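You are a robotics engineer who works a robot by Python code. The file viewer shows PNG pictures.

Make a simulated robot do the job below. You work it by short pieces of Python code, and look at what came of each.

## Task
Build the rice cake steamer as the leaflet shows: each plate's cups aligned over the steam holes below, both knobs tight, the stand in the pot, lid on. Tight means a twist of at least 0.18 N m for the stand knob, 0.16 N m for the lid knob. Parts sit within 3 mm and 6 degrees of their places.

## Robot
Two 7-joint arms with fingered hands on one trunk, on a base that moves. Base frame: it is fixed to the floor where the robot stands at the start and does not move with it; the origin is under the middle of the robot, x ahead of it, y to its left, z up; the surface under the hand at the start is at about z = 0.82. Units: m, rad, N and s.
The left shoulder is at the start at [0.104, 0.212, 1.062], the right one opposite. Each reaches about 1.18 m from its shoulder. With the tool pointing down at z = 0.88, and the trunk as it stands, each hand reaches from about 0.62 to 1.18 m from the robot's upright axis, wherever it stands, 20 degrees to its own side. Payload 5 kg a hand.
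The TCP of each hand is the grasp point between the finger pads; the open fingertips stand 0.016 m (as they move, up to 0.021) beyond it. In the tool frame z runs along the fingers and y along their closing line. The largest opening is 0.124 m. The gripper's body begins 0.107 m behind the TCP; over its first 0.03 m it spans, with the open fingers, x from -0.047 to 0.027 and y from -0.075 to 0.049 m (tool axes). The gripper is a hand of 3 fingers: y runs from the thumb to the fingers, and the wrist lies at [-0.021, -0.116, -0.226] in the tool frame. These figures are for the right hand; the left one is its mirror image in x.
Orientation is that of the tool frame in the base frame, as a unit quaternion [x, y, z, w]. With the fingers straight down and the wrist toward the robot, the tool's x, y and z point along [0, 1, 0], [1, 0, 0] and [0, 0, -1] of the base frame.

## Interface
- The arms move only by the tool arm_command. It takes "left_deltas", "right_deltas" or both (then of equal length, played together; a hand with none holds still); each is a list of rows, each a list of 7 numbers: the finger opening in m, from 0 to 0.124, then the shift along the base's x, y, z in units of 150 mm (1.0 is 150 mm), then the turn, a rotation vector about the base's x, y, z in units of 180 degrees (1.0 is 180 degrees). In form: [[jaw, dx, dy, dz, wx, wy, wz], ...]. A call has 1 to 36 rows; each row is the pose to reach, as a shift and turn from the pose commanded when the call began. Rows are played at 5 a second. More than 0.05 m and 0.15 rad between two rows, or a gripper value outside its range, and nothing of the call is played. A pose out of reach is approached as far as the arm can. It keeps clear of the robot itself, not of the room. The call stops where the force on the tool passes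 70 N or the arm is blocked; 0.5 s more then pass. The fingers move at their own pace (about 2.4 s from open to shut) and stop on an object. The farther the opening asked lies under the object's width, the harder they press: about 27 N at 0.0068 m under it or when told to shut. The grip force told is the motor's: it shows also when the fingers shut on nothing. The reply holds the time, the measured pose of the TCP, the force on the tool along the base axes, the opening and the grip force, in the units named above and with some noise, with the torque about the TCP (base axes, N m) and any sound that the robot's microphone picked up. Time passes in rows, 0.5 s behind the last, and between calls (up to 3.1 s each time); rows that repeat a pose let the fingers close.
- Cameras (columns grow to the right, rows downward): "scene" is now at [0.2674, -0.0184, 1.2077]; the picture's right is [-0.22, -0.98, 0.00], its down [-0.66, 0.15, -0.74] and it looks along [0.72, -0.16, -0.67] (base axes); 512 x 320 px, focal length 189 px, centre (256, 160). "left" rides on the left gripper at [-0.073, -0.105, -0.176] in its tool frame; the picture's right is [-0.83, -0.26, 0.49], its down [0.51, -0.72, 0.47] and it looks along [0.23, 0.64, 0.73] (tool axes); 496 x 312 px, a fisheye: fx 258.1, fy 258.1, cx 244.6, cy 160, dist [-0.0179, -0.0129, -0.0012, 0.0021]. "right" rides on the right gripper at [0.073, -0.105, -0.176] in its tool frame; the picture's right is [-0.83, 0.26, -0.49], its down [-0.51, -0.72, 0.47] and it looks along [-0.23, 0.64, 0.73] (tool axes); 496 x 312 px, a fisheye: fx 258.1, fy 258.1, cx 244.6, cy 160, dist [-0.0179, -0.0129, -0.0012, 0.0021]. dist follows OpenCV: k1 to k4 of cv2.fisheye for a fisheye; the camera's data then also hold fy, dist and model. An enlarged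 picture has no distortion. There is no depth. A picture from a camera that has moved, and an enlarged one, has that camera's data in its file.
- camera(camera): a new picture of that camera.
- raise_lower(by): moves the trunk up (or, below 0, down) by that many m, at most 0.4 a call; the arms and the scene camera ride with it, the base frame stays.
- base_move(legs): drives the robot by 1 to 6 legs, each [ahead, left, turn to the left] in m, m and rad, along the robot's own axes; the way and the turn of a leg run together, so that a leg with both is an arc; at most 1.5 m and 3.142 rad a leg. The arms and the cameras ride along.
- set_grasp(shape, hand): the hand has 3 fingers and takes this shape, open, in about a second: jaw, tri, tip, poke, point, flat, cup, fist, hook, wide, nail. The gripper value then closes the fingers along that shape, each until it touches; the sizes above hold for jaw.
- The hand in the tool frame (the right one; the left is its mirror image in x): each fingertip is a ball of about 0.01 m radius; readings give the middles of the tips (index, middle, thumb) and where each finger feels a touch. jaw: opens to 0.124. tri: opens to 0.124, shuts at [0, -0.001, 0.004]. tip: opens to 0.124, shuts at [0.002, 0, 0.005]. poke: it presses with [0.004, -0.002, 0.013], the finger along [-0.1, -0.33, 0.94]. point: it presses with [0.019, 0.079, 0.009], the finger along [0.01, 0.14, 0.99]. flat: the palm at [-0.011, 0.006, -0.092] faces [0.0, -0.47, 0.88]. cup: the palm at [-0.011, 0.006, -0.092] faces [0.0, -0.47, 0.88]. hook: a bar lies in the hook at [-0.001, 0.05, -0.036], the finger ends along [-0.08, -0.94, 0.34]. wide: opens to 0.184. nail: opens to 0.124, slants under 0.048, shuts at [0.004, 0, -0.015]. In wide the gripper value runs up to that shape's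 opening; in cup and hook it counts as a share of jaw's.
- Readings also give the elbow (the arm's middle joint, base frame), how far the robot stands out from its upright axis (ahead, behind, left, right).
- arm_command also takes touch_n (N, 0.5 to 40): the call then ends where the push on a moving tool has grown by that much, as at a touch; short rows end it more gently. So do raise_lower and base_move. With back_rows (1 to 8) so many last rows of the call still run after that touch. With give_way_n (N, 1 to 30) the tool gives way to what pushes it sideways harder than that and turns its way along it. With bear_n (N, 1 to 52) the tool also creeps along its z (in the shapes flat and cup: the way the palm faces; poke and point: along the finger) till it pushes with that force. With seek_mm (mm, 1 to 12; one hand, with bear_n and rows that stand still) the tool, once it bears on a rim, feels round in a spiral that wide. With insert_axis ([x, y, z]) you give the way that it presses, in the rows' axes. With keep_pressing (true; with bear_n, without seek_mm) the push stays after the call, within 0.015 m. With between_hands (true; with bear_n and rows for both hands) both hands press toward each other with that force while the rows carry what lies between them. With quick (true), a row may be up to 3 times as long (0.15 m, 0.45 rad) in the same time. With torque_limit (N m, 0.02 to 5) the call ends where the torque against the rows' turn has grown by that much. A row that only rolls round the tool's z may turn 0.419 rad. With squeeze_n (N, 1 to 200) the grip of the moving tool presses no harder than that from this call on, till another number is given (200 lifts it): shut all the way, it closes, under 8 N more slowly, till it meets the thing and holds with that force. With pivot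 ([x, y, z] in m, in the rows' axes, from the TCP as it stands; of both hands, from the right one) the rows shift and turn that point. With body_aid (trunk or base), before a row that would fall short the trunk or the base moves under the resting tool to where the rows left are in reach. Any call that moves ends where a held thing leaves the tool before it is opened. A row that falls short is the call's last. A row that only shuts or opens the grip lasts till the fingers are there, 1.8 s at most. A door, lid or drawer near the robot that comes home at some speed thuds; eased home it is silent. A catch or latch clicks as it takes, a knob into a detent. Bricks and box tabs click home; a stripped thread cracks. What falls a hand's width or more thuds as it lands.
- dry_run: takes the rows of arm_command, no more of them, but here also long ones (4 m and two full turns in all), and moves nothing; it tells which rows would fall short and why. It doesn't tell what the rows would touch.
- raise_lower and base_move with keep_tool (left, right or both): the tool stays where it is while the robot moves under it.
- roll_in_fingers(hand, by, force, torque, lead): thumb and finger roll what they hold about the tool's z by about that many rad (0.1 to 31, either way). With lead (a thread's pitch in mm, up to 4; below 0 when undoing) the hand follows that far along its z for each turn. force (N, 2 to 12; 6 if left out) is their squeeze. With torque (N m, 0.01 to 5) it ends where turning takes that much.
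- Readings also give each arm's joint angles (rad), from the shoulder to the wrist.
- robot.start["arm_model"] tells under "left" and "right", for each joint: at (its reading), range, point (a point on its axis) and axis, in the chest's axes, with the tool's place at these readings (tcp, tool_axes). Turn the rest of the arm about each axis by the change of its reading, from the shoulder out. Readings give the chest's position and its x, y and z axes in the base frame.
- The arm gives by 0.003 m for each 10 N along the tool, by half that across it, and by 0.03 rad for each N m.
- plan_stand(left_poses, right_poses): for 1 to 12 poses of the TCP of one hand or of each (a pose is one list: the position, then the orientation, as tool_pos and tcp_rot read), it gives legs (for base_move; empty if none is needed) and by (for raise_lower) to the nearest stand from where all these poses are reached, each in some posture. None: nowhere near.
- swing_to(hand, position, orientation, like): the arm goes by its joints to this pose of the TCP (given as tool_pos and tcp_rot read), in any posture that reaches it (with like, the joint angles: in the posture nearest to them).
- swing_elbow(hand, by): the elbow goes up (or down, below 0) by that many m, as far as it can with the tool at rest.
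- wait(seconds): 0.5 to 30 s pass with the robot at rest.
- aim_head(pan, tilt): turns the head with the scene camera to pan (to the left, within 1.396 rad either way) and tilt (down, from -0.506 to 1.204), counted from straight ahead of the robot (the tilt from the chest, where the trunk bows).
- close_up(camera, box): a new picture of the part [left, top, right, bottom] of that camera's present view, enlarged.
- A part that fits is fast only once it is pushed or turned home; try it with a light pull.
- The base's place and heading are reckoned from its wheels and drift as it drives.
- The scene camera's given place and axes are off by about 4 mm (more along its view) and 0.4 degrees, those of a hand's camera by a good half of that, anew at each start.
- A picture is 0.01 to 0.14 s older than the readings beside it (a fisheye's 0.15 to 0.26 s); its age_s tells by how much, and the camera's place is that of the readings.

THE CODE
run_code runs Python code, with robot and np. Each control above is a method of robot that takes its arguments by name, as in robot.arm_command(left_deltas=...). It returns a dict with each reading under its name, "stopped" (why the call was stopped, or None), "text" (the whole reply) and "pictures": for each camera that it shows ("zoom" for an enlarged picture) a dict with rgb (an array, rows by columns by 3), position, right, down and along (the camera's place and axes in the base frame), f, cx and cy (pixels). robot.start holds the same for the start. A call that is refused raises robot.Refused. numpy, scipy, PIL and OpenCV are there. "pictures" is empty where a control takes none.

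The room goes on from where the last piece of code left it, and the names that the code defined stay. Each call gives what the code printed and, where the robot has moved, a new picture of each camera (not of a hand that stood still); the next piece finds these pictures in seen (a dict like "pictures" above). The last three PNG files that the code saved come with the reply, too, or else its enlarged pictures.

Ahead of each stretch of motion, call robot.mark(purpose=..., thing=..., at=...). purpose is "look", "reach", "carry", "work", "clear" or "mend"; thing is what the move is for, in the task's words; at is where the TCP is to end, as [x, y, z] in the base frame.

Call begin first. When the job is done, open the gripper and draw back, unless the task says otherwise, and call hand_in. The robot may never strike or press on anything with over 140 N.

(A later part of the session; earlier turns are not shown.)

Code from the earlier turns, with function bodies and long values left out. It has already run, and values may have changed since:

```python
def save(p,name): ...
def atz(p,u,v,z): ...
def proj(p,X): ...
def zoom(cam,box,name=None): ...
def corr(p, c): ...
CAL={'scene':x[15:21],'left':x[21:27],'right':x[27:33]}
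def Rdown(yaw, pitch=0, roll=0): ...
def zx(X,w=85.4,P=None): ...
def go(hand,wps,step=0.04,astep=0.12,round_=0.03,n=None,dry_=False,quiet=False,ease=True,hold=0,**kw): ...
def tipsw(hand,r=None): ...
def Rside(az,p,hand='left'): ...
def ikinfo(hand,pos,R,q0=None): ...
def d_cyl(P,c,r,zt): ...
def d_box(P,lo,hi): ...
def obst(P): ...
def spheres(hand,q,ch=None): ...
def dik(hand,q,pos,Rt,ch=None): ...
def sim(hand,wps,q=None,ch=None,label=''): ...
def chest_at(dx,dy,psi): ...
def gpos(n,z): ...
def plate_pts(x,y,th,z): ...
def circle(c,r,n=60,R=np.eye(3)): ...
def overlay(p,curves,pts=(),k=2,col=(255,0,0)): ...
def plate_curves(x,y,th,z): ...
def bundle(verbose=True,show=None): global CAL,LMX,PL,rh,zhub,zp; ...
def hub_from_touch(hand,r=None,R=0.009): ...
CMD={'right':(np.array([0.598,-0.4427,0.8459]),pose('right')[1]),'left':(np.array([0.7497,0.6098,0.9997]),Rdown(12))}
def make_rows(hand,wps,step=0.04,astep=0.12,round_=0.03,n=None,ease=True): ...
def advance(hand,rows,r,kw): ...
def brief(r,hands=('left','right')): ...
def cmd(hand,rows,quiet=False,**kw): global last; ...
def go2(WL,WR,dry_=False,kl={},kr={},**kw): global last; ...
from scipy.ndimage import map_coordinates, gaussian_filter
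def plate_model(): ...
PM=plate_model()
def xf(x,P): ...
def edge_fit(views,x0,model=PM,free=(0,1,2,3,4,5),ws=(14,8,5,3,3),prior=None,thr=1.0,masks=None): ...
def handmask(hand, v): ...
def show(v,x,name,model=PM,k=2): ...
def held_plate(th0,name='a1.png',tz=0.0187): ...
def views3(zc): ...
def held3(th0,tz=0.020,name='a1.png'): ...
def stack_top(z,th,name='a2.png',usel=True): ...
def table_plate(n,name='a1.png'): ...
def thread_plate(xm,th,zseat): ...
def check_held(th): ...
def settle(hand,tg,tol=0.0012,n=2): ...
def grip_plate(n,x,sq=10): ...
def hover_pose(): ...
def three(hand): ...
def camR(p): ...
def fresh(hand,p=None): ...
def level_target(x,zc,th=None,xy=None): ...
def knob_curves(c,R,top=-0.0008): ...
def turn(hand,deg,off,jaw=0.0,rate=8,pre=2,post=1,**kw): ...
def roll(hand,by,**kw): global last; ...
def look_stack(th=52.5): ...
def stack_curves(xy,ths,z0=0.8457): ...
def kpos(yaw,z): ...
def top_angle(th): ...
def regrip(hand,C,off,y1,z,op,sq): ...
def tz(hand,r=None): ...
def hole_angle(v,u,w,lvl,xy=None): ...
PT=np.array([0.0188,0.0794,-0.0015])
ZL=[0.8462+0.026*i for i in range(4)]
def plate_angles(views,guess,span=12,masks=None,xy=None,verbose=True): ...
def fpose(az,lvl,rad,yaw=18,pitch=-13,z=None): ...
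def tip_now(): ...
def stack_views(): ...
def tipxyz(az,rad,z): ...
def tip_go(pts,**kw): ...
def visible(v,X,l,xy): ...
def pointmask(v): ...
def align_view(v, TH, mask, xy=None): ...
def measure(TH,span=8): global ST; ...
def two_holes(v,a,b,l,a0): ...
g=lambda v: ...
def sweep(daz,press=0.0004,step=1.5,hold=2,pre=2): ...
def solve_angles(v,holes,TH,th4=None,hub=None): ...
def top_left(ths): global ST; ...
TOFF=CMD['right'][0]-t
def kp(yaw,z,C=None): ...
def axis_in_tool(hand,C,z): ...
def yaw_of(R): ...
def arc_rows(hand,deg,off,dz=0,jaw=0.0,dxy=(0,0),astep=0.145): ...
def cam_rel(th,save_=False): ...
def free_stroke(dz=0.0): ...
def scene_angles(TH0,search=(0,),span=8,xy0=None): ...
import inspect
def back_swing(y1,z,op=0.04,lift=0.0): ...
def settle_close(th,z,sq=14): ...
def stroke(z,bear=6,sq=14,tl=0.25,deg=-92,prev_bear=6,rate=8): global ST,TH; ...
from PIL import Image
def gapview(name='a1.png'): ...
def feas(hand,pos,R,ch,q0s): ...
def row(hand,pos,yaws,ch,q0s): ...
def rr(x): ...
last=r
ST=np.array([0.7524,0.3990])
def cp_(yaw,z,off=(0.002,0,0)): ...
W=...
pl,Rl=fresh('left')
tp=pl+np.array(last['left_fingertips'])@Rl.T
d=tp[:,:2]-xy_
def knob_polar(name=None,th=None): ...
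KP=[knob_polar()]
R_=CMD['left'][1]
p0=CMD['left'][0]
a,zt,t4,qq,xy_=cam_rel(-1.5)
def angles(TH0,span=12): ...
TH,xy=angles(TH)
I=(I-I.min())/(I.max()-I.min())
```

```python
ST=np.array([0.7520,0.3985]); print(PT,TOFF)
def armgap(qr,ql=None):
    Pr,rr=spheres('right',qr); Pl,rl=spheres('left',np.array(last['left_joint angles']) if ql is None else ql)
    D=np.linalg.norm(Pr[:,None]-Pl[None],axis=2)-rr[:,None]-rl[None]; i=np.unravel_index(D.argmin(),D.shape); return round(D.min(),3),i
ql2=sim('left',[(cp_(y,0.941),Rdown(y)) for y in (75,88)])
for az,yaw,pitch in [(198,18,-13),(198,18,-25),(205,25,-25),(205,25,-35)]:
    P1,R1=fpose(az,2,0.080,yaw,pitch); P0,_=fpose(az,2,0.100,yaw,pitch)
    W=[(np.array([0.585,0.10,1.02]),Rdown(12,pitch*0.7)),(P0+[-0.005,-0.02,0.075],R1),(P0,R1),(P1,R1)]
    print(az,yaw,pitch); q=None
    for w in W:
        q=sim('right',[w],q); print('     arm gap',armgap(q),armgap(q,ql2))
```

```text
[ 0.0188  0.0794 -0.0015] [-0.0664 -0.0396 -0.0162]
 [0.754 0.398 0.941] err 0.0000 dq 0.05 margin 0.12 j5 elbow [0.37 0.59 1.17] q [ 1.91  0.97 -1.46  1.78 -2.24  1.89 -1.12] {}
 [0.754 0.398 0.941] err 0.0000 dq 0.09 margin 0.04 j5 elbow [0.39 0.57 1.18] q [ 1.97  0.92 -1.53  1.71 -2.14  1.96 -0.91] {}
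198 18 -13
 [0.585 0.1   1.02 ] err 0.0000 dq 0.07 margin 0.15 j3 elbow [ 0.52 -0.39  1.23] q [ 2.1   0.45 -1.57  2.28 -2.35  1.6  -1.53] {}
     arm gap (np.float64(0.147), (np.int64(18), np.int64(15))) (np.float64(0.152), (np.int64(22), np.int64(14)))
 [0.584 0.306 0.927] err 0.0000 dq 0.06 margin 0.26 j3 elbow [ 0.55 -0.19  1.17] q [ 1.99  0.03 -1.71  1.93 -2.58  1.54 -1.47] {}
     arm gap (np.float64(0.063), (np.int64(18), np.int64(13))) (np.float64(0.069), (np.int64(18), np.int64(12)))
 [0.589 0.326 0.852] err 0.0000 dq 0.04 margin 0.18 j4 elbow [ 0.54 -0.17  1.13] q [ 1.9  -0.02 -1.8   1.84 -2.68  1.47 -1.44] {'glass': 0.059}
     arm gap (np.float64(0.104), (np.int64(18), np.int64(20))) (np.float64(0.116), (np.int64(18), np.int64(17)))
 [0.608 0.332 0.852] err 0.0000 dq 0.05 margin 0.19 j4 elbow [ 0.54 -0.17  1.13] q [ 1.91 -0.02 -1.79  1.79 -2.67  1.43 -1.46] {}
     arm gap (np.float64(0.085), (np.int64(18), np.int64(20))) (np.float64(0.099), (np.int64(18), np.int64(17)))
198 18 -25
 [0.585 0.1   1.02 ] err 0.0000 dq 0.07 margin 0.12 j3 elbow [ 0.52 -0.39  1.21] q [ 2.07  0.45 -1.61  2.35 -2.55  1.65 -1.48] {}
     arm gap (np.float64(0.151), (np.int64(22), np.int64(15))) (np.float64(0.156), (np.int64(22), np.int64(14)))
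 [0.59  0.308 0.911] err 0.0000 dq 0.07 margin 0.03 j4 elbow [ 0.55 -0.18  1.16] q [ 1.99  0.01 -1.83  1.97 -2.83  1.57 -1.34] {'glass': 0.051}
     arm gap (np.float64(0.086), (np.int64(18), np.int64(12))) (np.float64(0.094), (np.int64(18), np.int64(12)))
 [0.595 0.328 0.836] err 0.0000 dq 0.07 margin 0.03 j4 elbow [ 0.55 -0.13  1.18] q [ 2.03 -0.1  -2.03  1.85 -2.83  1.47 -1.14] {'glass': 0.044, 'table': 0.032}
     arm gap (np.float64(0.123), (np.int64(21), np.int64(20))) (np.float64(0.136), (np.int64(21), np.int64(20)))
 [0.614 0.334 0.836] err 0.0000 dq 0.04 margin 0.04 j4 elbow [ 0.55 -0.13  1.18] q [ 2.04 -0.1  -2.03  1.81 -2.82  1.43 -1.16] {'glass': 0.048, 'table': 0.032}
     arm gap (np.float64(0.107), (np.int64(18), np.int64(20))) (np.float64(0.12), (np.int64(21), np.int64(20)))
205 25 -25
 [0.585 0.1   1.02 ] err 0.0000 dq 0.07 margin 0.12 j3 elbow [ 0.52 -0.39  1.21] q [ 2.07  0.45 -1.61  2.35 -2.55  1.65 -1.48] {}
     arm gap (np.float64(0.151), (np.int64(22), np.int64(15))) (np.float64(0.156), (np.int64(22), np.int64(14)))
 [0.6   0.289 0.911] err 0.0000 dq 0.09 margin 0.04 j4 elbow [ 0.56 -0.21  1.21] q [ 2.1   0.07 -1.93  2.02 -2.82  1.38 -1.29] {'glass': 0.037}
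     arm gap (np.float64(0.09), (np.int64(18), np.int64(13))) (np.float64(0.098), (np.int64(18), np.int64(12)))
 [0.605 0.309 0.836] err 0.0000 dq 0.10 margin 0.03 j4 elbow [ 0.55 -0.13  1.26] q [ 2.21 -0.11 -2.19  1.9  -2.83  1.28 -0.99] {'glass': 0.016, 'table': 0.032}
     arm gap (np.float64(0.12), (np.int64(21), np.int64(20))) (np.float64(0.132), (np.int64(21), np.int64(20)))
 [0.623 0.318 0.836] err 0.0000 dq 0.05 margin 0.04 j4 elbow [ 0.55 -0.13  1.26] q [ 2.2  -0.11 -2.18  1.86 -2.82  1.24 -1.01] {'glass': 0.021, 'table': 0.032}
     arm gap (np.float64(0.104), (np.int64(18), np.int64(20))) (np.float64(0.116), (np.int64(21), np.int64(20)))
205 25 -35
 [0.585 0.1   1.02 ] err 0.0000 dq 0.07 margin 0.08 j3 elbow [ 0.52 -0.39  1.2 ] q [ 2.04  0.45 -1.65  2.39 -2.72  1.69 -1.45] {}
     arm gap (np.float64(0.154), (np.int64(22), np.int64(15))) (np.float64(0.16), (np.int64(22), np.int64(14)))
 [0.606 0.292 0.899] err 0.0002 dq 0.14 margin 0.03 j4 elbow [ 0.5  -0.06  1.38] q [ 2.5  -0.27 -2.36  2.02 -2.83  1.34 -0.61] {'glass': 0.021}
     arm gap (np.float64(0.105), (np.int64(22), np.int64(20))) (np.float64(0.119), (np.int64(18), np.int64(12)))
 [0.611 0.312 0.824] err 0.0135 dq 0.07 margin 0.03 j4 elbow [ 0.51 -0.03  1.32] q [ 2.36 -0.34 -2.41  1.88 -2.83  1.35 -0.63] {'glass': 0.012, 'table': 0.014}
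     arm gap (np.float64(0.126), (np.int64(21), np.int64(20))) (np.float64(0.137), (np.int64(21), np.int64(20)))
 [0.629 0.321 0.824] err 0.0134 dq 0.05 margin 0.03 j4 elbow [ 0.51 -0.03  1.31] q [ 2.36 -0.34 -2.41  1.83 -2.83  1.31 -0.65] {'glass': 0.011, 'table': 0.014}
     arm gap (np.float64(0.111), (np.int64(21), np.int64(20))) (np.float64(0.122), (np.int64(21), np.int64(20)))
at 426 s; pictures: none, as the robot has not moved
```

```python
P0,R1=fpose(198,2,0.093,18,-13)
W=[(np.array([0.585,0.10,1.02]),Rdown(12,-9),0.0),(P0+[-0.010,-0.025,0.085],R1,0.0),(P0+[-0.004,0,0.02],R1,0.0),(P0,R1,0.0)]
go('right',W,step=0.04,round_=0.025,dry_=True)
robot.mark(purpose='mend',thing='second plate',at=[float(x) for x in P0])
r=go('right',W,step=0.04,round_=0.025)
t=tip_now()
vr=robot.camera(camera='right')['pictures']['right']; uv=proj(vr,t)[0]
vr=corr(zoom('right',[uv[0]-70,uv[1]-70,uv[0]+70,uv[1]+70]),CAL['right']); save(overlay(vr,stack_curves(ST,TH,ZL[0]),[t]),'a1.png')
vs=corr(zx([0.72,0.39,0.895],110),CAL['scene']); vs['rgb']=np.clip(vs['rgb']*1.5,0,255).astype(np.uint8); save(overlay(vs,stack_curves(ST,TH,ZL[0]),[t]),'a2.png')
```

```text
18 rows: every row is in reach
right fingertips at the last pose, as now bent (base frame): [[0.663, 0.368, 0.868], [0.578, 0.306, 0.917], [0.617, 0.358, 0.891]]
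t 430.6 stopped: None
right [0.5951 0.3274 0.8504] err [-1.  -0.7 -1.5] yaw/tilts [ 18.3 -12.2   4.3] F [1.3, 0.1, -0.5] T [0.01, 0.0, 0.0] w 0.0002 g 0.1
   tips [[0.0188, 0.0782, -0.0003], [-0.0128, -0.0083, -0.0705], [0.0237, 0.0373, -0.0326]] q [1.906, -0.019, -1.798, 1.82, -2.672, 1.454, -1.44] elbow [0.5452, -0.1642, 1.1313]
  > left_touch: [-, [0.0135, 0.049, 0.0167], -]
  > right joints allow a turn about the tool's z of: [1.571, -1.222]
tip r 0.0938 az 198.4 z 0.8675
at 431 s; pictures: scene, right, a1.png, a2.png
```

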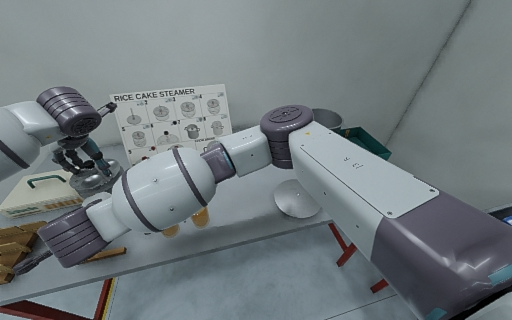

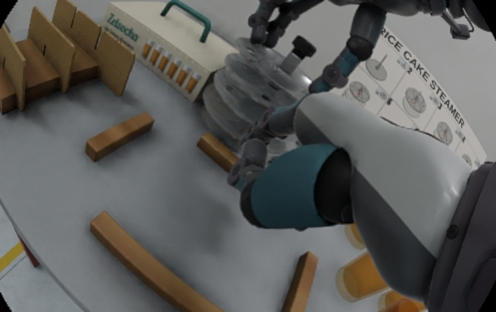

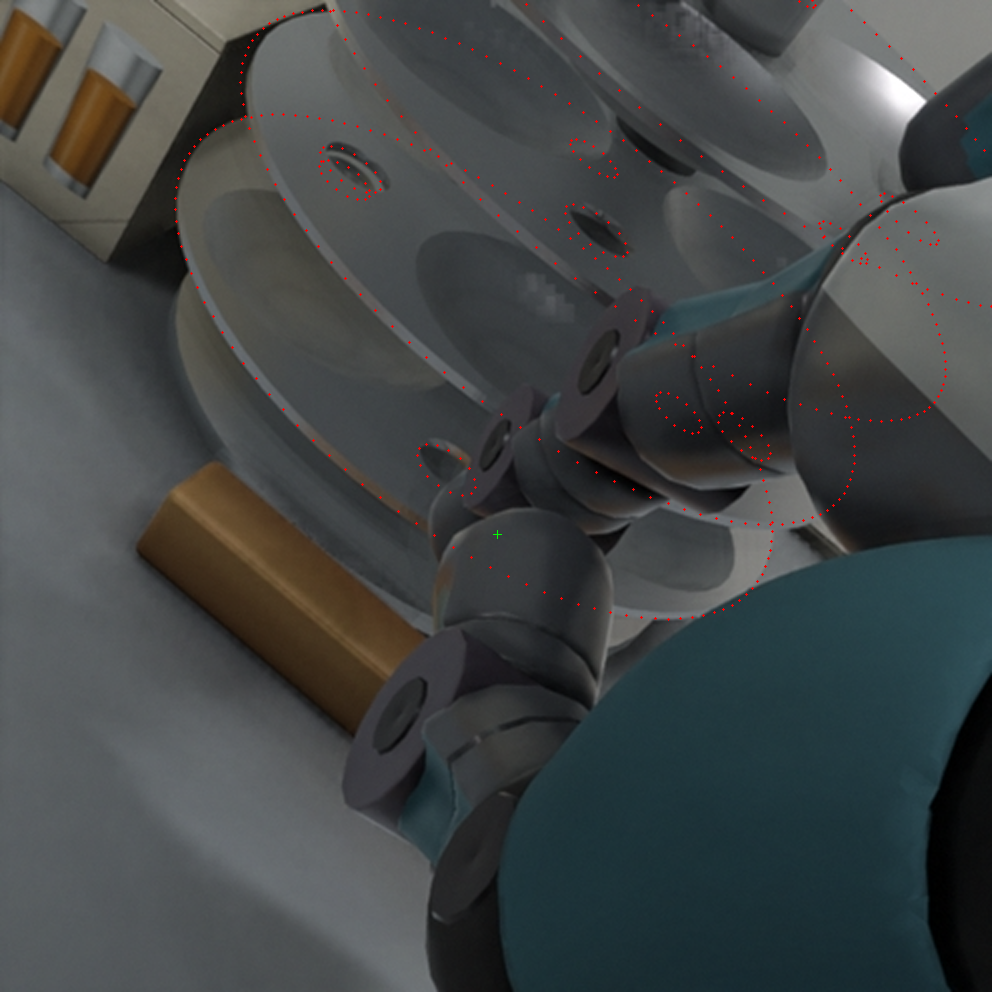

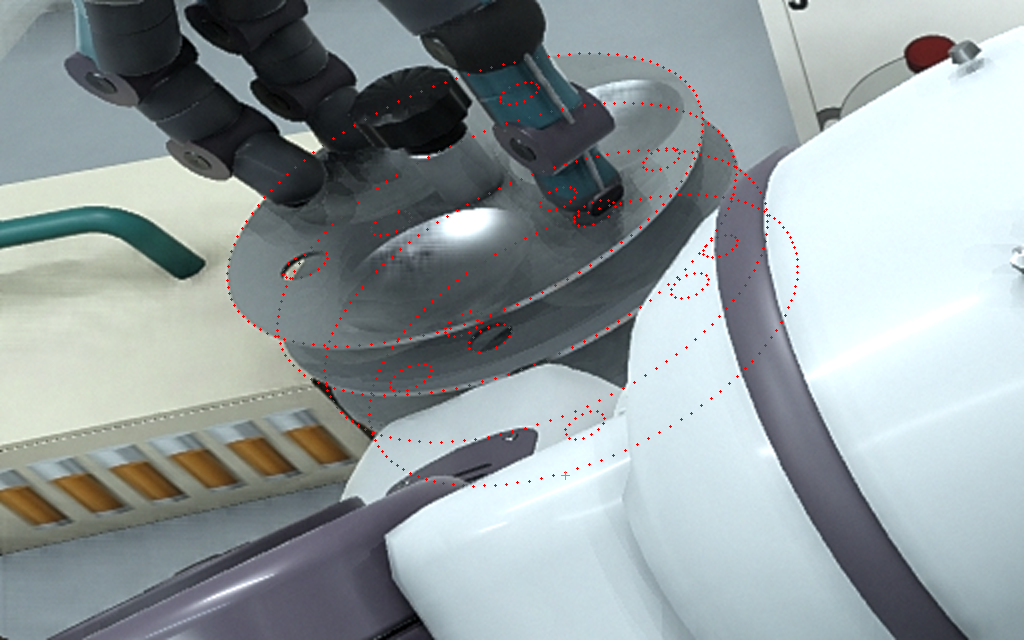

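```python
r=cmd('left',[[0.08,0,0,0,0,0,0]]*5,bear_n=12,keep_pressing=True)
t=tip_now(); d=tipxyz(198,0.0745,0.8712)-t
fr=[0.25,0.45,0.58,0.66,0.72,0.78,0.84,0.9,0.95,1.0]
rows=[[0.0,*[float(v) for v in (d*[f,f,min(1,f/0.45)])/0.15],0,0,0] for f in fr]
r=cmd('right',rows,touch_n=2.5); tip_now(); print(r['left_force'],r['right_touch'])
def holes_now(TH0,span=10):
    vr=corr(zoom('right',[185,35,325,175]),CAL['right'])
    cur=[circle([0,0,-0.026*l],0.0703,120) for l in (1,2,3)]
    vs=corr(zx([0.74,0.39,0.90],90),CAL['scene'])
    a,zt,t4,qq,xy_=cam_rel(TH0[3])
    return vr,vs,t4
vr,vs,t4=holes_now(TH); print(t4)
vr2=dict(vr); vr2['rgb']=np.clip(vr['rgb']*1.7,0,255).astype(np.uint8); save(overlay(vr2,stack_curves(ST,TH,ZL[0])),'a1.png')
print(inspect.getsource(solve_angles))
```

```text
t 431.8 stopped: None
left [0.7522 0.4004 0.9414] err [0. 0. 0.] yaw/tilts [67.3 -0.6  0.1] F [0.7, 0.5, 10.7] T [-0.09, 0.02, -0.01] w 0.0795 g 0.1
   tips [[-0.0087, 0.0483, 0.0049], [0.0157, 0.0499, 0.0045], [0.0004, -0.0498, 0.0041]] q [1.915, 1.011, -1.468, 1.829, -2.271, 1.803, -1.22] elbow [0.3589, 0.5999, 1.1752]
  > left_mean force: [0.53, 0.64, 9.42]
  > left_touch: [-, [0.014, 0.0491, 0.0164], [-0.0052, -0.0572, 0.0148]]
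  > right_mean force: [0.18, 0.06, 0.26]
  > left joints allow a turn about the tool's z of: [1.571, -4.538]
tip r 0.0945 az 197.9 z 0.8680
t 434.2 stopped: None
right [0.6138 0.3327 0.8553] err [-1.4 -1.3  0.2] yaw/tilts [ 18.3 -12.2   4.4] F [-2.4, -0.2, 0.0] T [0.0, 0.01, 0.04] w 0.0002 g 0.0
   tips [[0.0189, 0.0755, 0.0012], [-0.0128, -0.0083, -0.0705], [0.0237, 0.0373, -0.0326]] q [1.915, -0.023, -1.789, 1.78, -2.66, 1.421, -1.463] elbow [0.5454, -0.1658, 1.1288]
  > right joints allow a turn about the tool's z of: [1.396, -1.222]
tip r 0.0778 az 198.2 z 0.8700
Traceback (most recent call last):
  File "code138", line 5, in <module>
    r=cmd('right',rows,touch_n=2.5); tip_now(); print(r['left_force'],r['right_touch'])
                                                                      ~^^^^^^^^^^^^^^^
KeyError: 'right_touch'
at 435 s; pictures: scene, right
```

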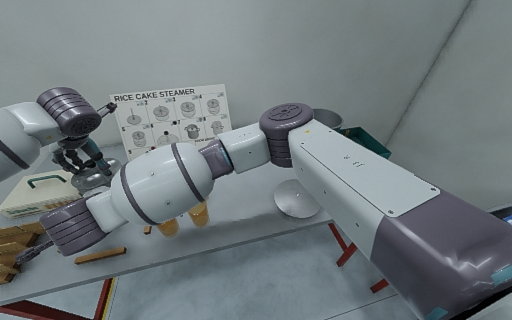

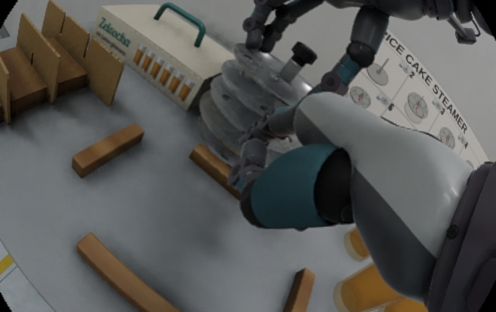

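```python
def stack_model(levels=(0,1,2)):
    Ps=[];Ts=[]
    for l in levels:
        A=np.radians(np.arange(95,200,2.0)); Ps.append(np.c_[0.0703*np.cos(A),0.0703*np.sin(A),np.full(len(A),ZL[l]-ZL[3])]); Ts.append(np.c_[-np.sin(A),np.cos(A),0*A])
    P=np.vstack(Ps); return P,np.vstack(Ts),np.zeros(len(P),int)
def meas_r(TH0,span=10):
    vr=corr(zoom('right',[185,35,325,175]),CAL['right']); vs=corr(zx([0.74,0.39,0.90],90),CAL['scene'])
    a,zt,t4,qq,xy_=cam_rel(TH0[3])
    T=plate_angles([vr],TH0,span=span,xy=ST,masks=[handmask('right',vr)],verbose=False)
    v2=dict(vr); v2['rgb']=np.clip(vr['rgb']*1.7,0,255).astype(np.uint8); save(overlay(v2,stack_curves(ST,T,ZL[0])),'a1.png')
    Ts=plate_angles([vs],TH0,span=span,xy=ST,masks=[handmask('left',vs)],verbose=False)
    v2=dict(vs); v2['rgb']=np.clip(vs['rgb']*1.5,0,255).astype(np.uint8); save(overlay(v2,stack_curves(ST,Ts,ZL[0])),'a2.png')
    print('right cam',np.round(T,1),'scene',np.round(Ts,1),'left cam top',round(t4,1),'xy',xy_,'axis',a); return T,Ts,t4,a
M0=meas_r(TH); a=M0[3]
r=turn('left',10,np.r_[a[:2],0],jaw=0.08,rate=1.6,pre=1,post=2,bear_n=12,keep_pressing=True,torque_limit=0.35); print(r['right_force'],r['right_fingertips'][0])
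M1=meas_r([TH[0],TH[1],TH[2]+4,TH[3]+8])
```

```text
right cam [80.3  9.5 76.8 13.5] scene [81.3 22.5 74.   3.5] left cam top 0.5 xy [0.7488 0.4007] axis [ 0.0036  0.0002 -0.    ]
t 446.9 stopped: None
left [0.754  0.4002 0.9398] err [0. 0. 0.] yaw/tilts [77.5 -0.7 -0.8] F [-0.2, 0.3, 10.1] T [-0.44, 0.08, -0.01] w 0.0795 g 0.2
   tips [[-0.0079, 0.0503, 0.0056], [0.0169, 0.0484, 0.0056], [-0.0002, -0.0507, 0.0037]] q [1.901, 0.972, -1.445, 1.778, -2.229, 1.892, -1.079] elbow [0.3714, 0.5874, 1.1677]
  > left_mean force: [-0.58, 0.62, 12.54]
  > right_mean force: [-0.14, 0.0, -0.1]
  > left joints allow a turn about the tool's z of: [1.745, -4.363]
[0.4, -0.5, -0.8] [0.0185, 0.0769, -0.0001]
right cam [67.5 26.8 82.3 16. ] scene [84.8 24.  74.8  7.8] left cam top -3.4 xy [0.7526 0.401 ] axis [ 0.0019  0.0009 -0.    ]
at 449 s; pictures: scene, left, a1.png, a2.png
```

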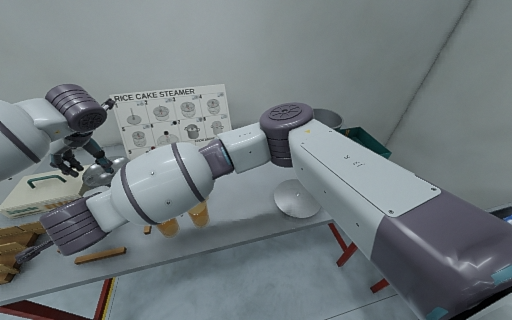

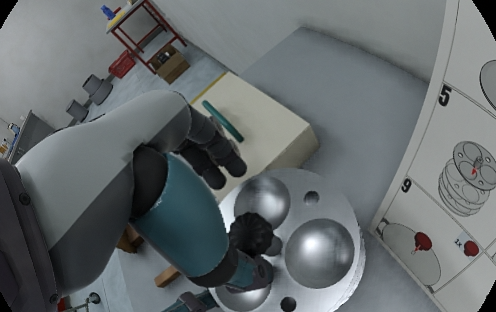

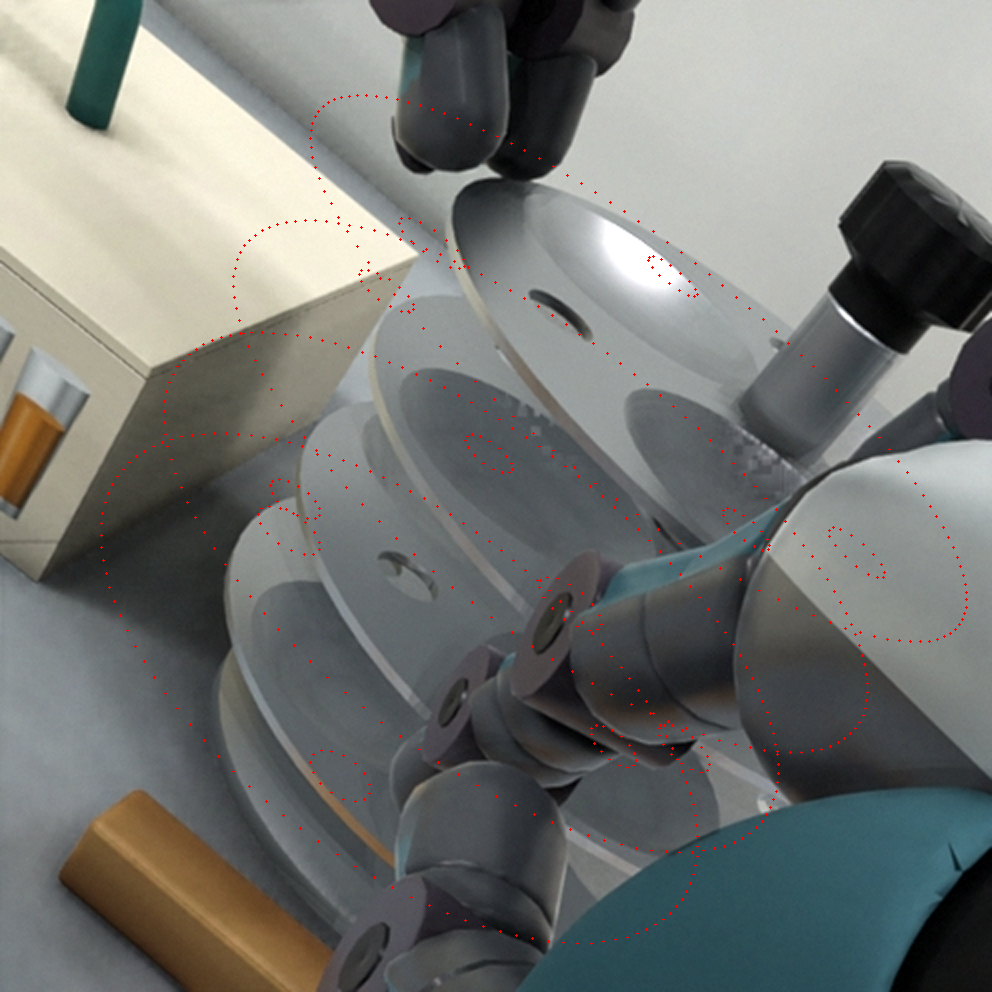

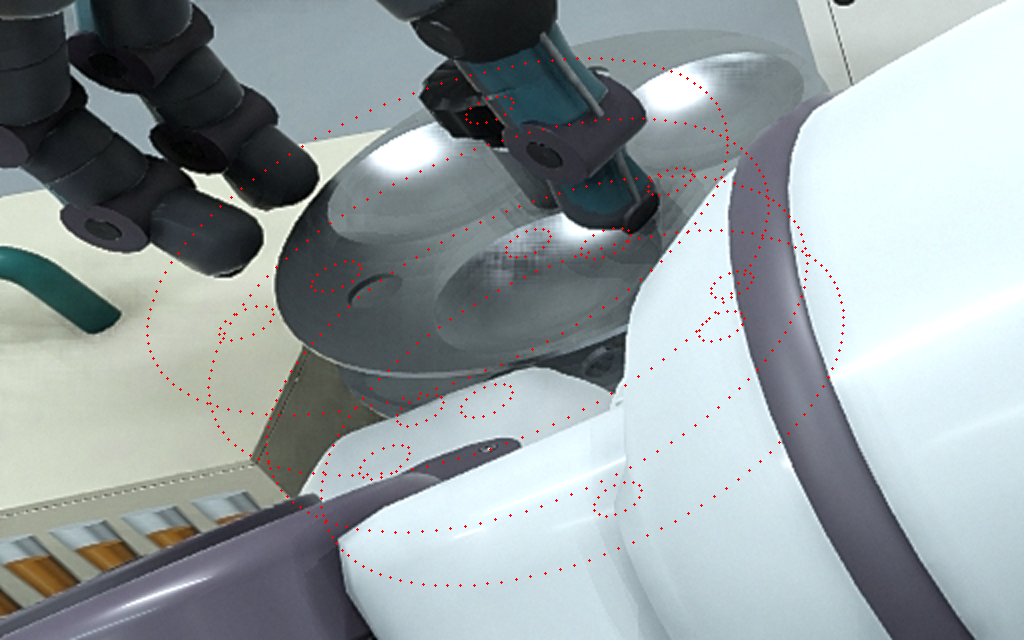

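```python
p0=CMD['left'][0].copy()
robot.mark(purpose='mend',thing='stand',at=[float(x) for x in p0+[0,0,0.008]])
r=go('left',[(p0+[0,0,0.012],None,0.08)],n=4)
def find_stack(c0=None,th=None,tilt=False,hand='left'):
    c0=ST if c0 is None else np.array(c0)
    vs=corr(zx([*c0,0.90],100),CAL['scene']); vl=corr(zoom('left',[190,150,390,312]),CAL['left']); best=None
    for dx in (-0.008,0,0.008):
      for dy in (-0.008,0,0.008):
        for t in (range(0,120,15) if th is None else (th-10,th,th+10)):
            x,n,N=edge_fit([vl],np.r_[c0+[dx,dy],0.9238,0,0,np.radians(t)],free=(0,1,5),masks=[handmask('left',vl)],ws=(16,8,4))
            if best is None or n>best[1]: best=(x,n,N)
    x,n,N=edge_fit([vl],best[0],free=(0,1,2,3,4,5) if tilt else (0,1,2,5),masks=[handmask('left',vl)]); print('left cam',x[:3],np.degrees(x[3:]),n,N); show(vl,x,'a1.png')
    return x,vl,vs
x,vl,vs=find_stack([0.775,0.372],tilt=True)
v2=dict(vs); v2['rgb']=np.clip(vs['rgb']*1.5,0,255).astype(np.uint8); save(overlay(v2,[xf(x,PM[0])],[LMX['leafc'],LMX['boxb2']]),'a2.png')
pl,Rl=fresh('left'); print(pl+np.array(last['left_fingertips'])@Rl.T)
```

```text
t 451.7 stopped: None
left [0.7529 0.4009 0.9444] err [-1.1  0.7 -7.4] yaw/tilts [77.4 -0.6  0.3] F [-0.4, 0.1, 0.2] T [0.0, -0.02, -0.07] w 0.0797 g 0.1
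   tips [[-0.0079, 0.0503, 0.0056], [0.0169, 0.0484, 0.0056], [-0.0005, -0.0509, 0.0045]] q [1.909, 0.969, -1.447, 1.782, -2.238, 1.911, -1.082] elbow [0.3718, 0.5832, 1.1705]
  > left_touch: [-, -, [-0.0066, -0.0467, -0.0265]]
  > left joints allow a turn about the tool's z of: [1.745, -4.363]
left cam [0.7827 0.376  0.9253] [ 1.1089  3.5384 96.5372] 125 196
[[0.7726 0.4483 0.9401]
 [0.7479 0.4519 0.9398]
 [0.7431 0.3512 0.9405]]
at 452 s; pictures: scene, left, a1.png, a2.png
```

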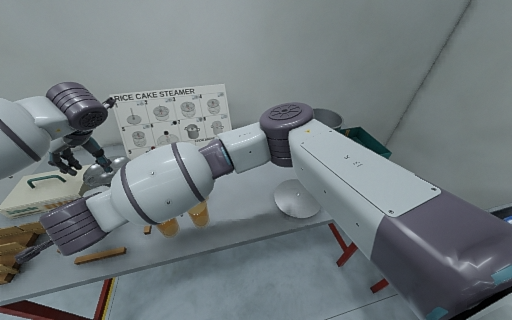

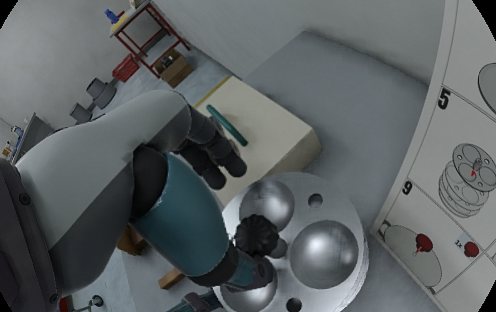

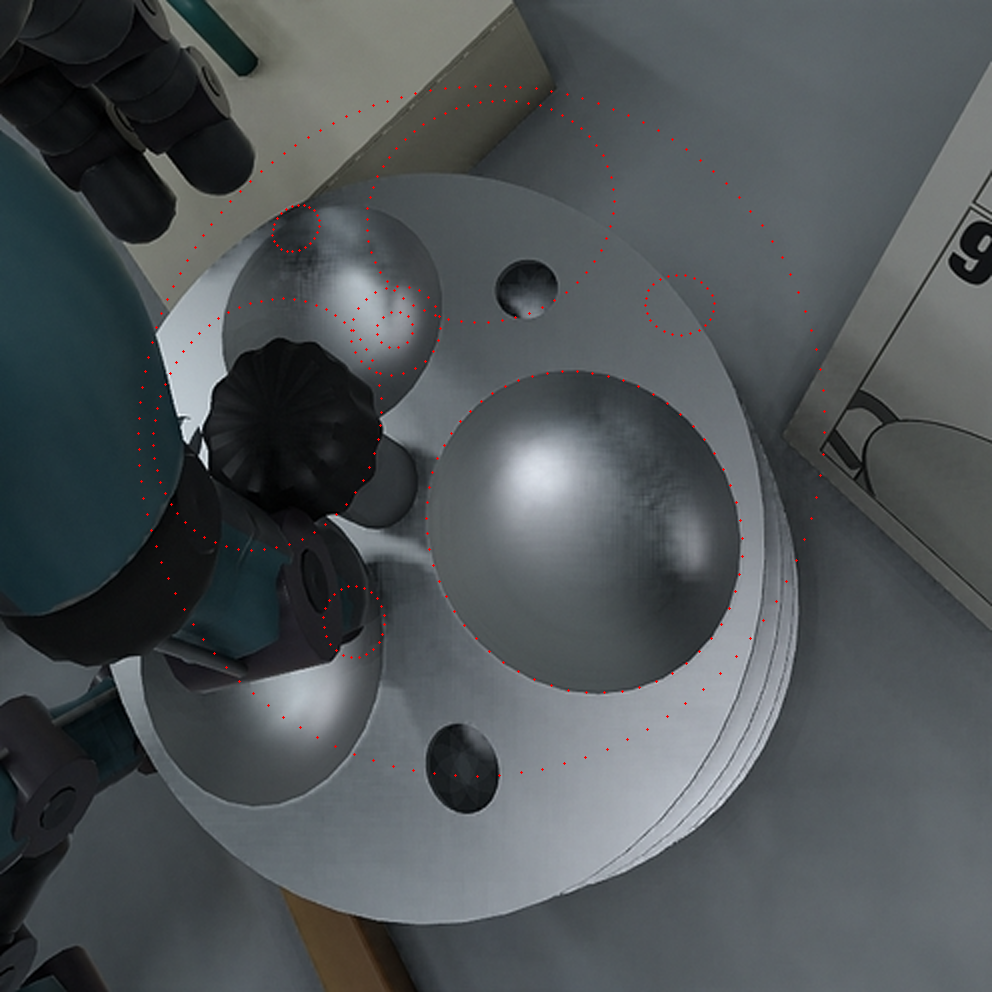

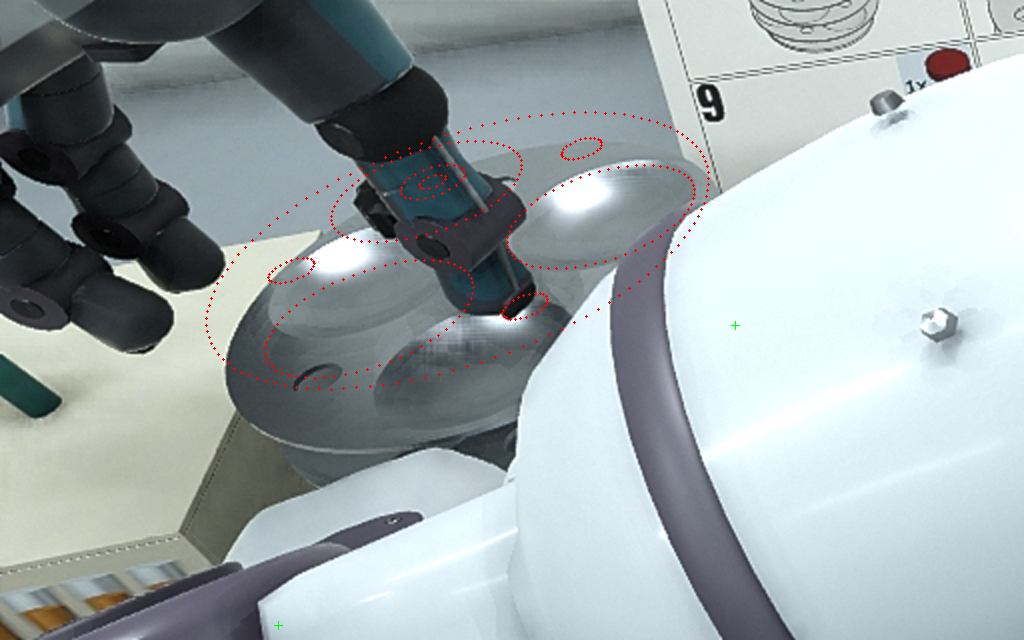

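```python
h1=atz(vl,527/2,289/2,0.9238); h2=atz(vl,462/2,768/2,0.9238); c=atz(vl,375/2,483/2,0.9238); print(h1,h2,c,np.linalg.norm(h1-h2))
t=np.degrees(np.arctan2(*(h1-c)[1::-1])); print(t)
x,n,N=edge_fit([vl],np.r_[c,0,0,np.radians(t)],masks=[handmask('left',vl)]); print(x[:3],np.degrees(x[3:]),n,N); show(vl,x,'a1.png')
ST=x[:2].copy(); t4=np.degrees(x[5])
tip_now()
vr=corr(zoom('right',[195,35,335,175]),CAL['right'])
T=plate_angles([vr],[t4+72,t4+13,t4+66,t4],span=20,xy=ST,masks=[handmask('right',vr)]); print(np.round(T,1),np.diff(T)%120)
v2=dict(vr); v2['rgb']=np.clip(vr['rgb']*1.7,0,255).astype(np.uint8); save(overlay(v2,stack_curves(ST,T,ZL[0])),'a2.png')
```

```text
[0.8087 0.3775 0.9238] [0.7459 0.3175 0.9238] [0.7595 0.3658 0.9238] 0.08692970960497115
13.372601942121877
[0.7598 0.3657 0.9239] [ 0.2696  0.0105 13.7495] 237 284
tip r 0.0788 az 174.1 z 0.8715
  plate 1 78.0 score 0.26 median 0.05
  plate 2 22.0 score 1.82 median 0.76
  plate 3 93.5 score 1.38 median 0.38
  plate 4 10.0 score 7.31 median 2.99
[78.  22.  93.5 10. ] [64.  71.5 36.5]
at 452 s; pictures: a1.png, a2.png
```

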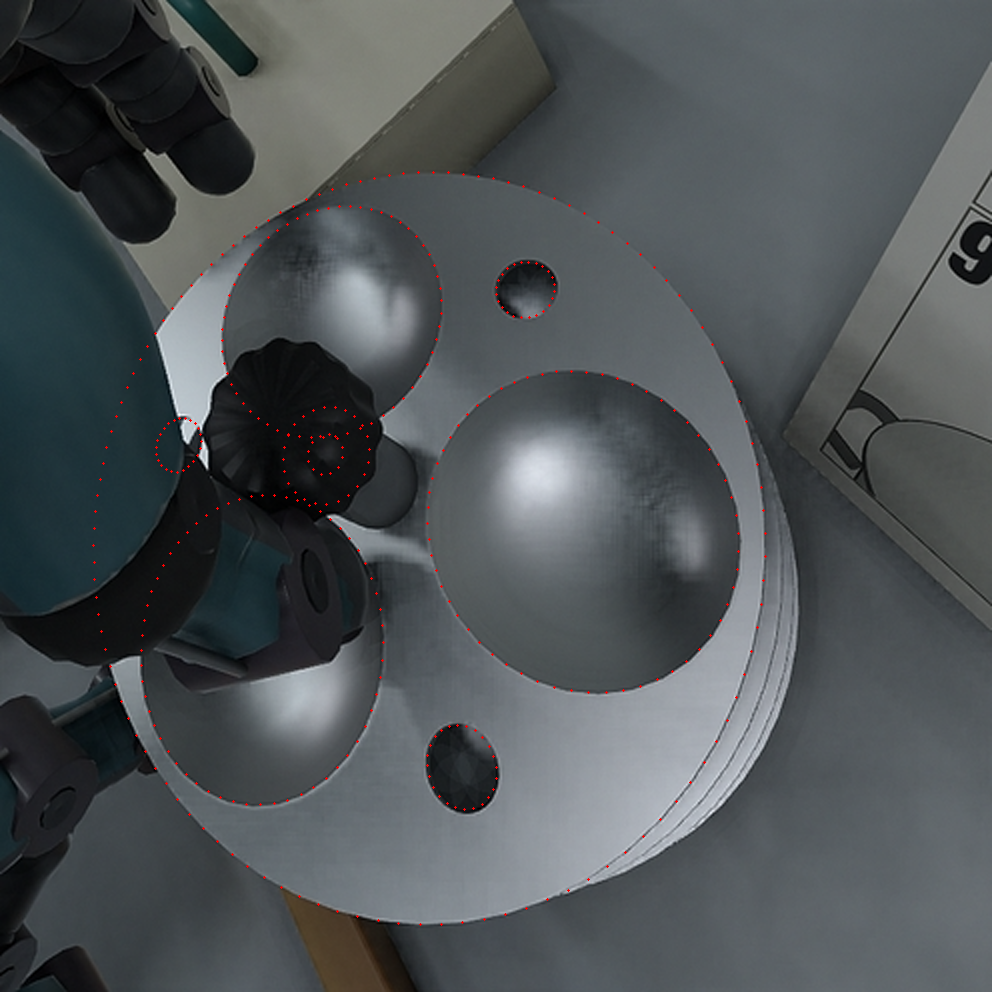

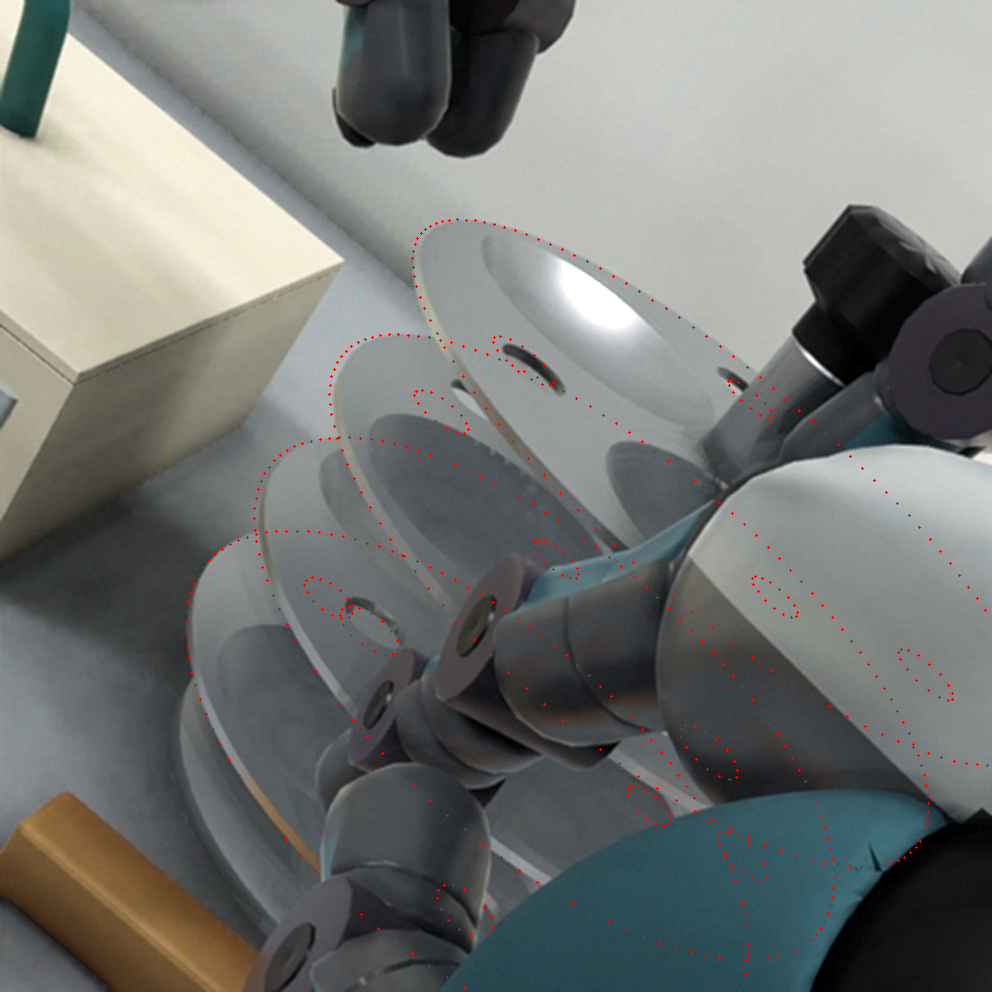

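```python
def rim_model():
    Ps=[];Ts=[]
    for l,(a0,a1) in {3:(20,175),2:(85,165),1:(88,160),0:(92,160)}.items():
        A=np.radians(np.arange(a0,a1,2.0)); Ps.append(np.c_[0.0703*np.cos(A),0.0703*np.sin(A),np.full(len(A),ZL[l]-ZL[3])]); Ts.append(np.c_[-np.sin(A),np.cos(A),0*A])
    P=np.vstack(Ps); return P,np.vstack(Ts),np.zeros(len(P),int)
xr,n,N=edge_fit([vr],np.r_[ST,ZL[3],0,0,0],model=rim_model(),free=(0,1,2),ws=(8,5,3,3)); print(xr,n,N)
def shifted(v,d): w=dict(v); w['position']=np.array(v['position'])-d; return w
vr_=shifted(vr,xr[:3]-np.r_[ST,ZL[3]])
for l,(u,v) in [(3,(534,368)),(2,(470,400)),(1,(375,622))]:
    X=atz(vr_,u/2,v/2,ZL[l]); d=X[:2]-ST; print(l+1,np.linalg.norm(d),np.degrees(np.arctan2(d[1],d[0]))%120)
T=plate_angles([vr_],[82,23,78,13.7],span=12,xy=ST,masks=[handmask('right',vr)]); print(np.round(T,1),np.diff(T)%120)
v2=dict(vr_); v2['rgb']=np.clip(vr['rgb']*1.7,0,255).astype(np.uint8)
def cups(xy,T): 
    P,_,tag=PM; return [xf(np.r_[xy,ZL[l],0,0,np.radians(T[l])],P[(tag==1)|(tag==2)]) for l in range(4)]
save(overlay(v2,stack_curves(ST,T,ZL[0])+cups(ST,T)),'a1.png')
vs=corr(zx([*ST,0.90],90),CAL['scene']); v2=dict(vs); v2['rgb']=np.clip(vs['rgb']*1.5,0,255).astype(np.uint8); save(overlay(v2,stack_curves(ST,T,ZL[0])),'a2.png')
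```

```text
[0.7571 0.3641 0.9256 0.     0.     0.    ] 132 185
4 0.04989682328400917 11.65187971618127
3 0.05164654688965479 77.71831451065388
2 0.04828397733426093 17.232197594381915
  plate 1 75.5 score 0.34 median 0.03
  plate 2 18.2 score 2.66 median 0.72
  plate 3 74.8 score 1.67 median 0.27
  plate 4 12.7 score 10.17 median 4.2
[75.5 18.2 74.8 12.7] [62.75 56.5  57.95]
at 452 s; pictures: a1.png, a2.png
```

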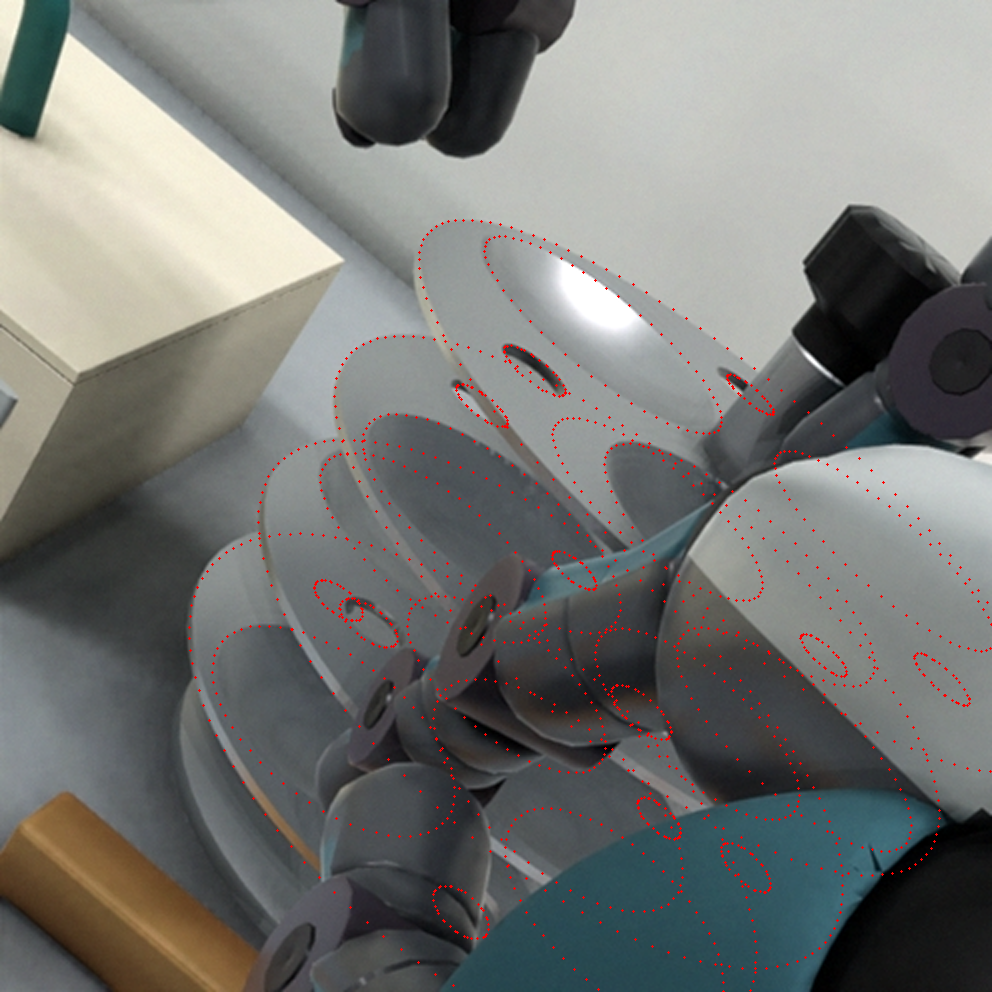

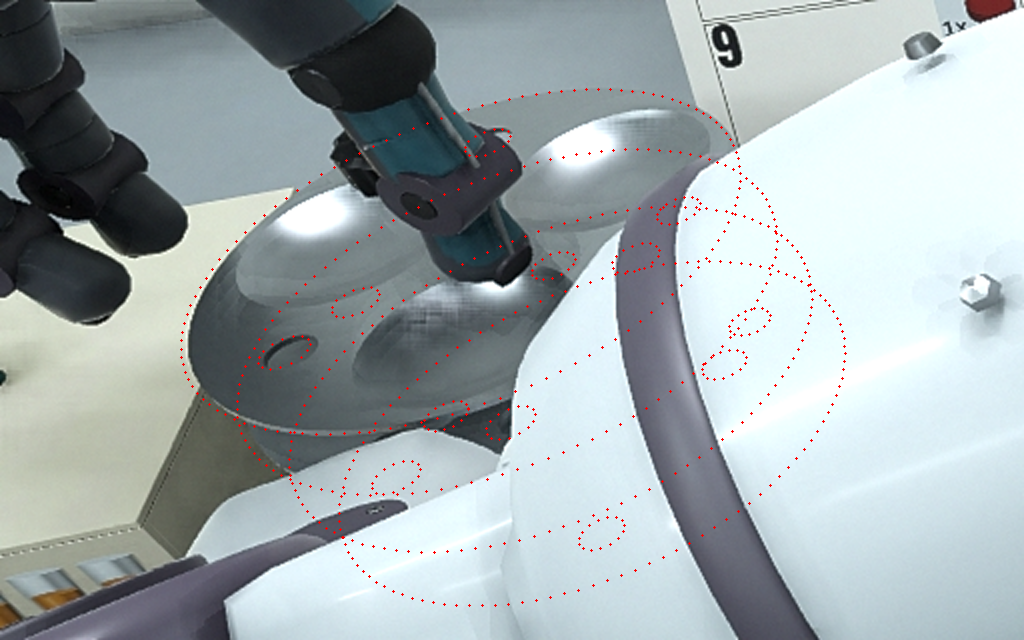

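```python
TH=[75.5,18.5,75.5,13.7]
pl,Rl=fresh('left'); CMD['left']=(pl,CMD['left'][1])
pr,Rr=fresh('right')
WL=[(kp(72,0.958)+[-0.002,0.004,0],Rdown(72),0.07),(kp(55,0.9720),Rdown(55),0.04)]
WR=[(CMD['right'][0]+[-0.030,0.012,0.004],None,0.0)]
q=sim('left',WL); print(armgap(np.array(last['right_joint angles']),q))
robot.mark(purpose='reach',thing='stand knob',at=[float(x) for x in WL[-1][0]])
r=go2(WL,WR,kl=dict(step=0.012,round_=0.008),kr=dict(step=0.012))
a,zt,t4,qq,xy_=cam_rel(13.7,True); print(a,zt,t4,qq,xy_)
def meas_right(TH0,span=8,box=None):
    P=robot.camera(camera='right')['pictures']['right']; uv=proj(P,[ST[0]-0.02,ST[1]+0.02,0.885])[0]
    vr=corr(zoom('right',[uv[0]-65,max(0,uv[1]-65),uv[0]+65,max(0,uv[1]-65)+130]),CAL['right'])
    xr,n,N=edge_fit([vr],np.r_[ST,ZL[3],0,0,0],model=rim_model(),free=(0,1,2),ws=(14,8,5,3,3),masks=[handmask('right',vr)])
    vr_=shifted(vr,xr[:3]-np.r_[ST,ZL[3]])
    T=plate_angles([vr_],TH0,span=span,xy=ST,masks=[None],verbose=False); print('right cam',xr[:3],n,N,np.round(T,1),'steps',np.round(np.diff(T)%120,1))
    v2=dict(vr_); v2['rgb']=np.clip(vr['rgb']*1.7,0,255).astype(np.uint8); save(overlay(v2,stack_curves(ST,T,ZL[0])+cups(ST,T)),'a2.png'); return T
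T=meas_right(TH)
```

```text
[0.761 0.369 0.958] err 0.0000 dq 0.03 margin 0.10 j5 elbow [0.39 0.57 1.17] q [ 1.93  0.93 -1.45  1.79 -2.23  1.91 -1.14] {}
 [0.763 0.364 0.972] err 0.0000 dq 0.08 margin 0.15 j5 elbow [0.37 0.59 1.19] q [ 1.96  1.   -1.46  1.86 -2.26  1.75 -1.39] {}
(np.float64(0.088), (np.int64(18), np.int64(20)))
t 454.6 stopped: None
left [0.7615 0.3632 0.9703] err [-1.3 -0.8 -1.7] yaw/tilts [55.   0.1  0.5] F [0.1, 1.1, -0.6] T [0.01, 0.0, 0.0] w 0.0421 g 0.1
   tips [[-0.0088, 0.0295, 0.005], [0.0158, 0.0301, 0.0044], [-0.0006, -0.0309, 0.0029]] q [1.981, 0.995, -1.489, 1.868, -2.258, 1.745, -1.375] elbow [0.3659, 0.5903, 1.1898]
right [0.5863 0.3455 0.8574] err [ 1.1 -0.5 -1.7] yaw/tilts [ 18.3 -12.2   4.3] F [0.1, -0.6, 0.3] T [0.01, 0.01, -0.03] w 0.0002 g 0.1
   tips [[0.0185, 0.0769, -0.0001], [-0.0128, -0.0083, -0.0705], [0.0237, 0.0373, -0.0326]] q [1.805, -0.038, -1.696, 1.808, -2.735, 1.529, -1.541] elbow [0.5316, -0.1598, 1.0819]
  > left joints allow a turn about the tool's z of: [1.396, -4.712]
  > right joints allow a turn about the tool's z of: [1.571, -1.222]
[0.0034 0.0008 0.    ] 0.9711900717045838 13.967909154662655 0.809322033898305 [0.7596 0.3654]
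right cam [0.7546 0.3634 0.927 ] 109 157 [74.8 15.8 74.5 12.4] steps [61.  58.8 58. ]
at 455 s; pictures: scene, right, left, a1.png, a2.png
```

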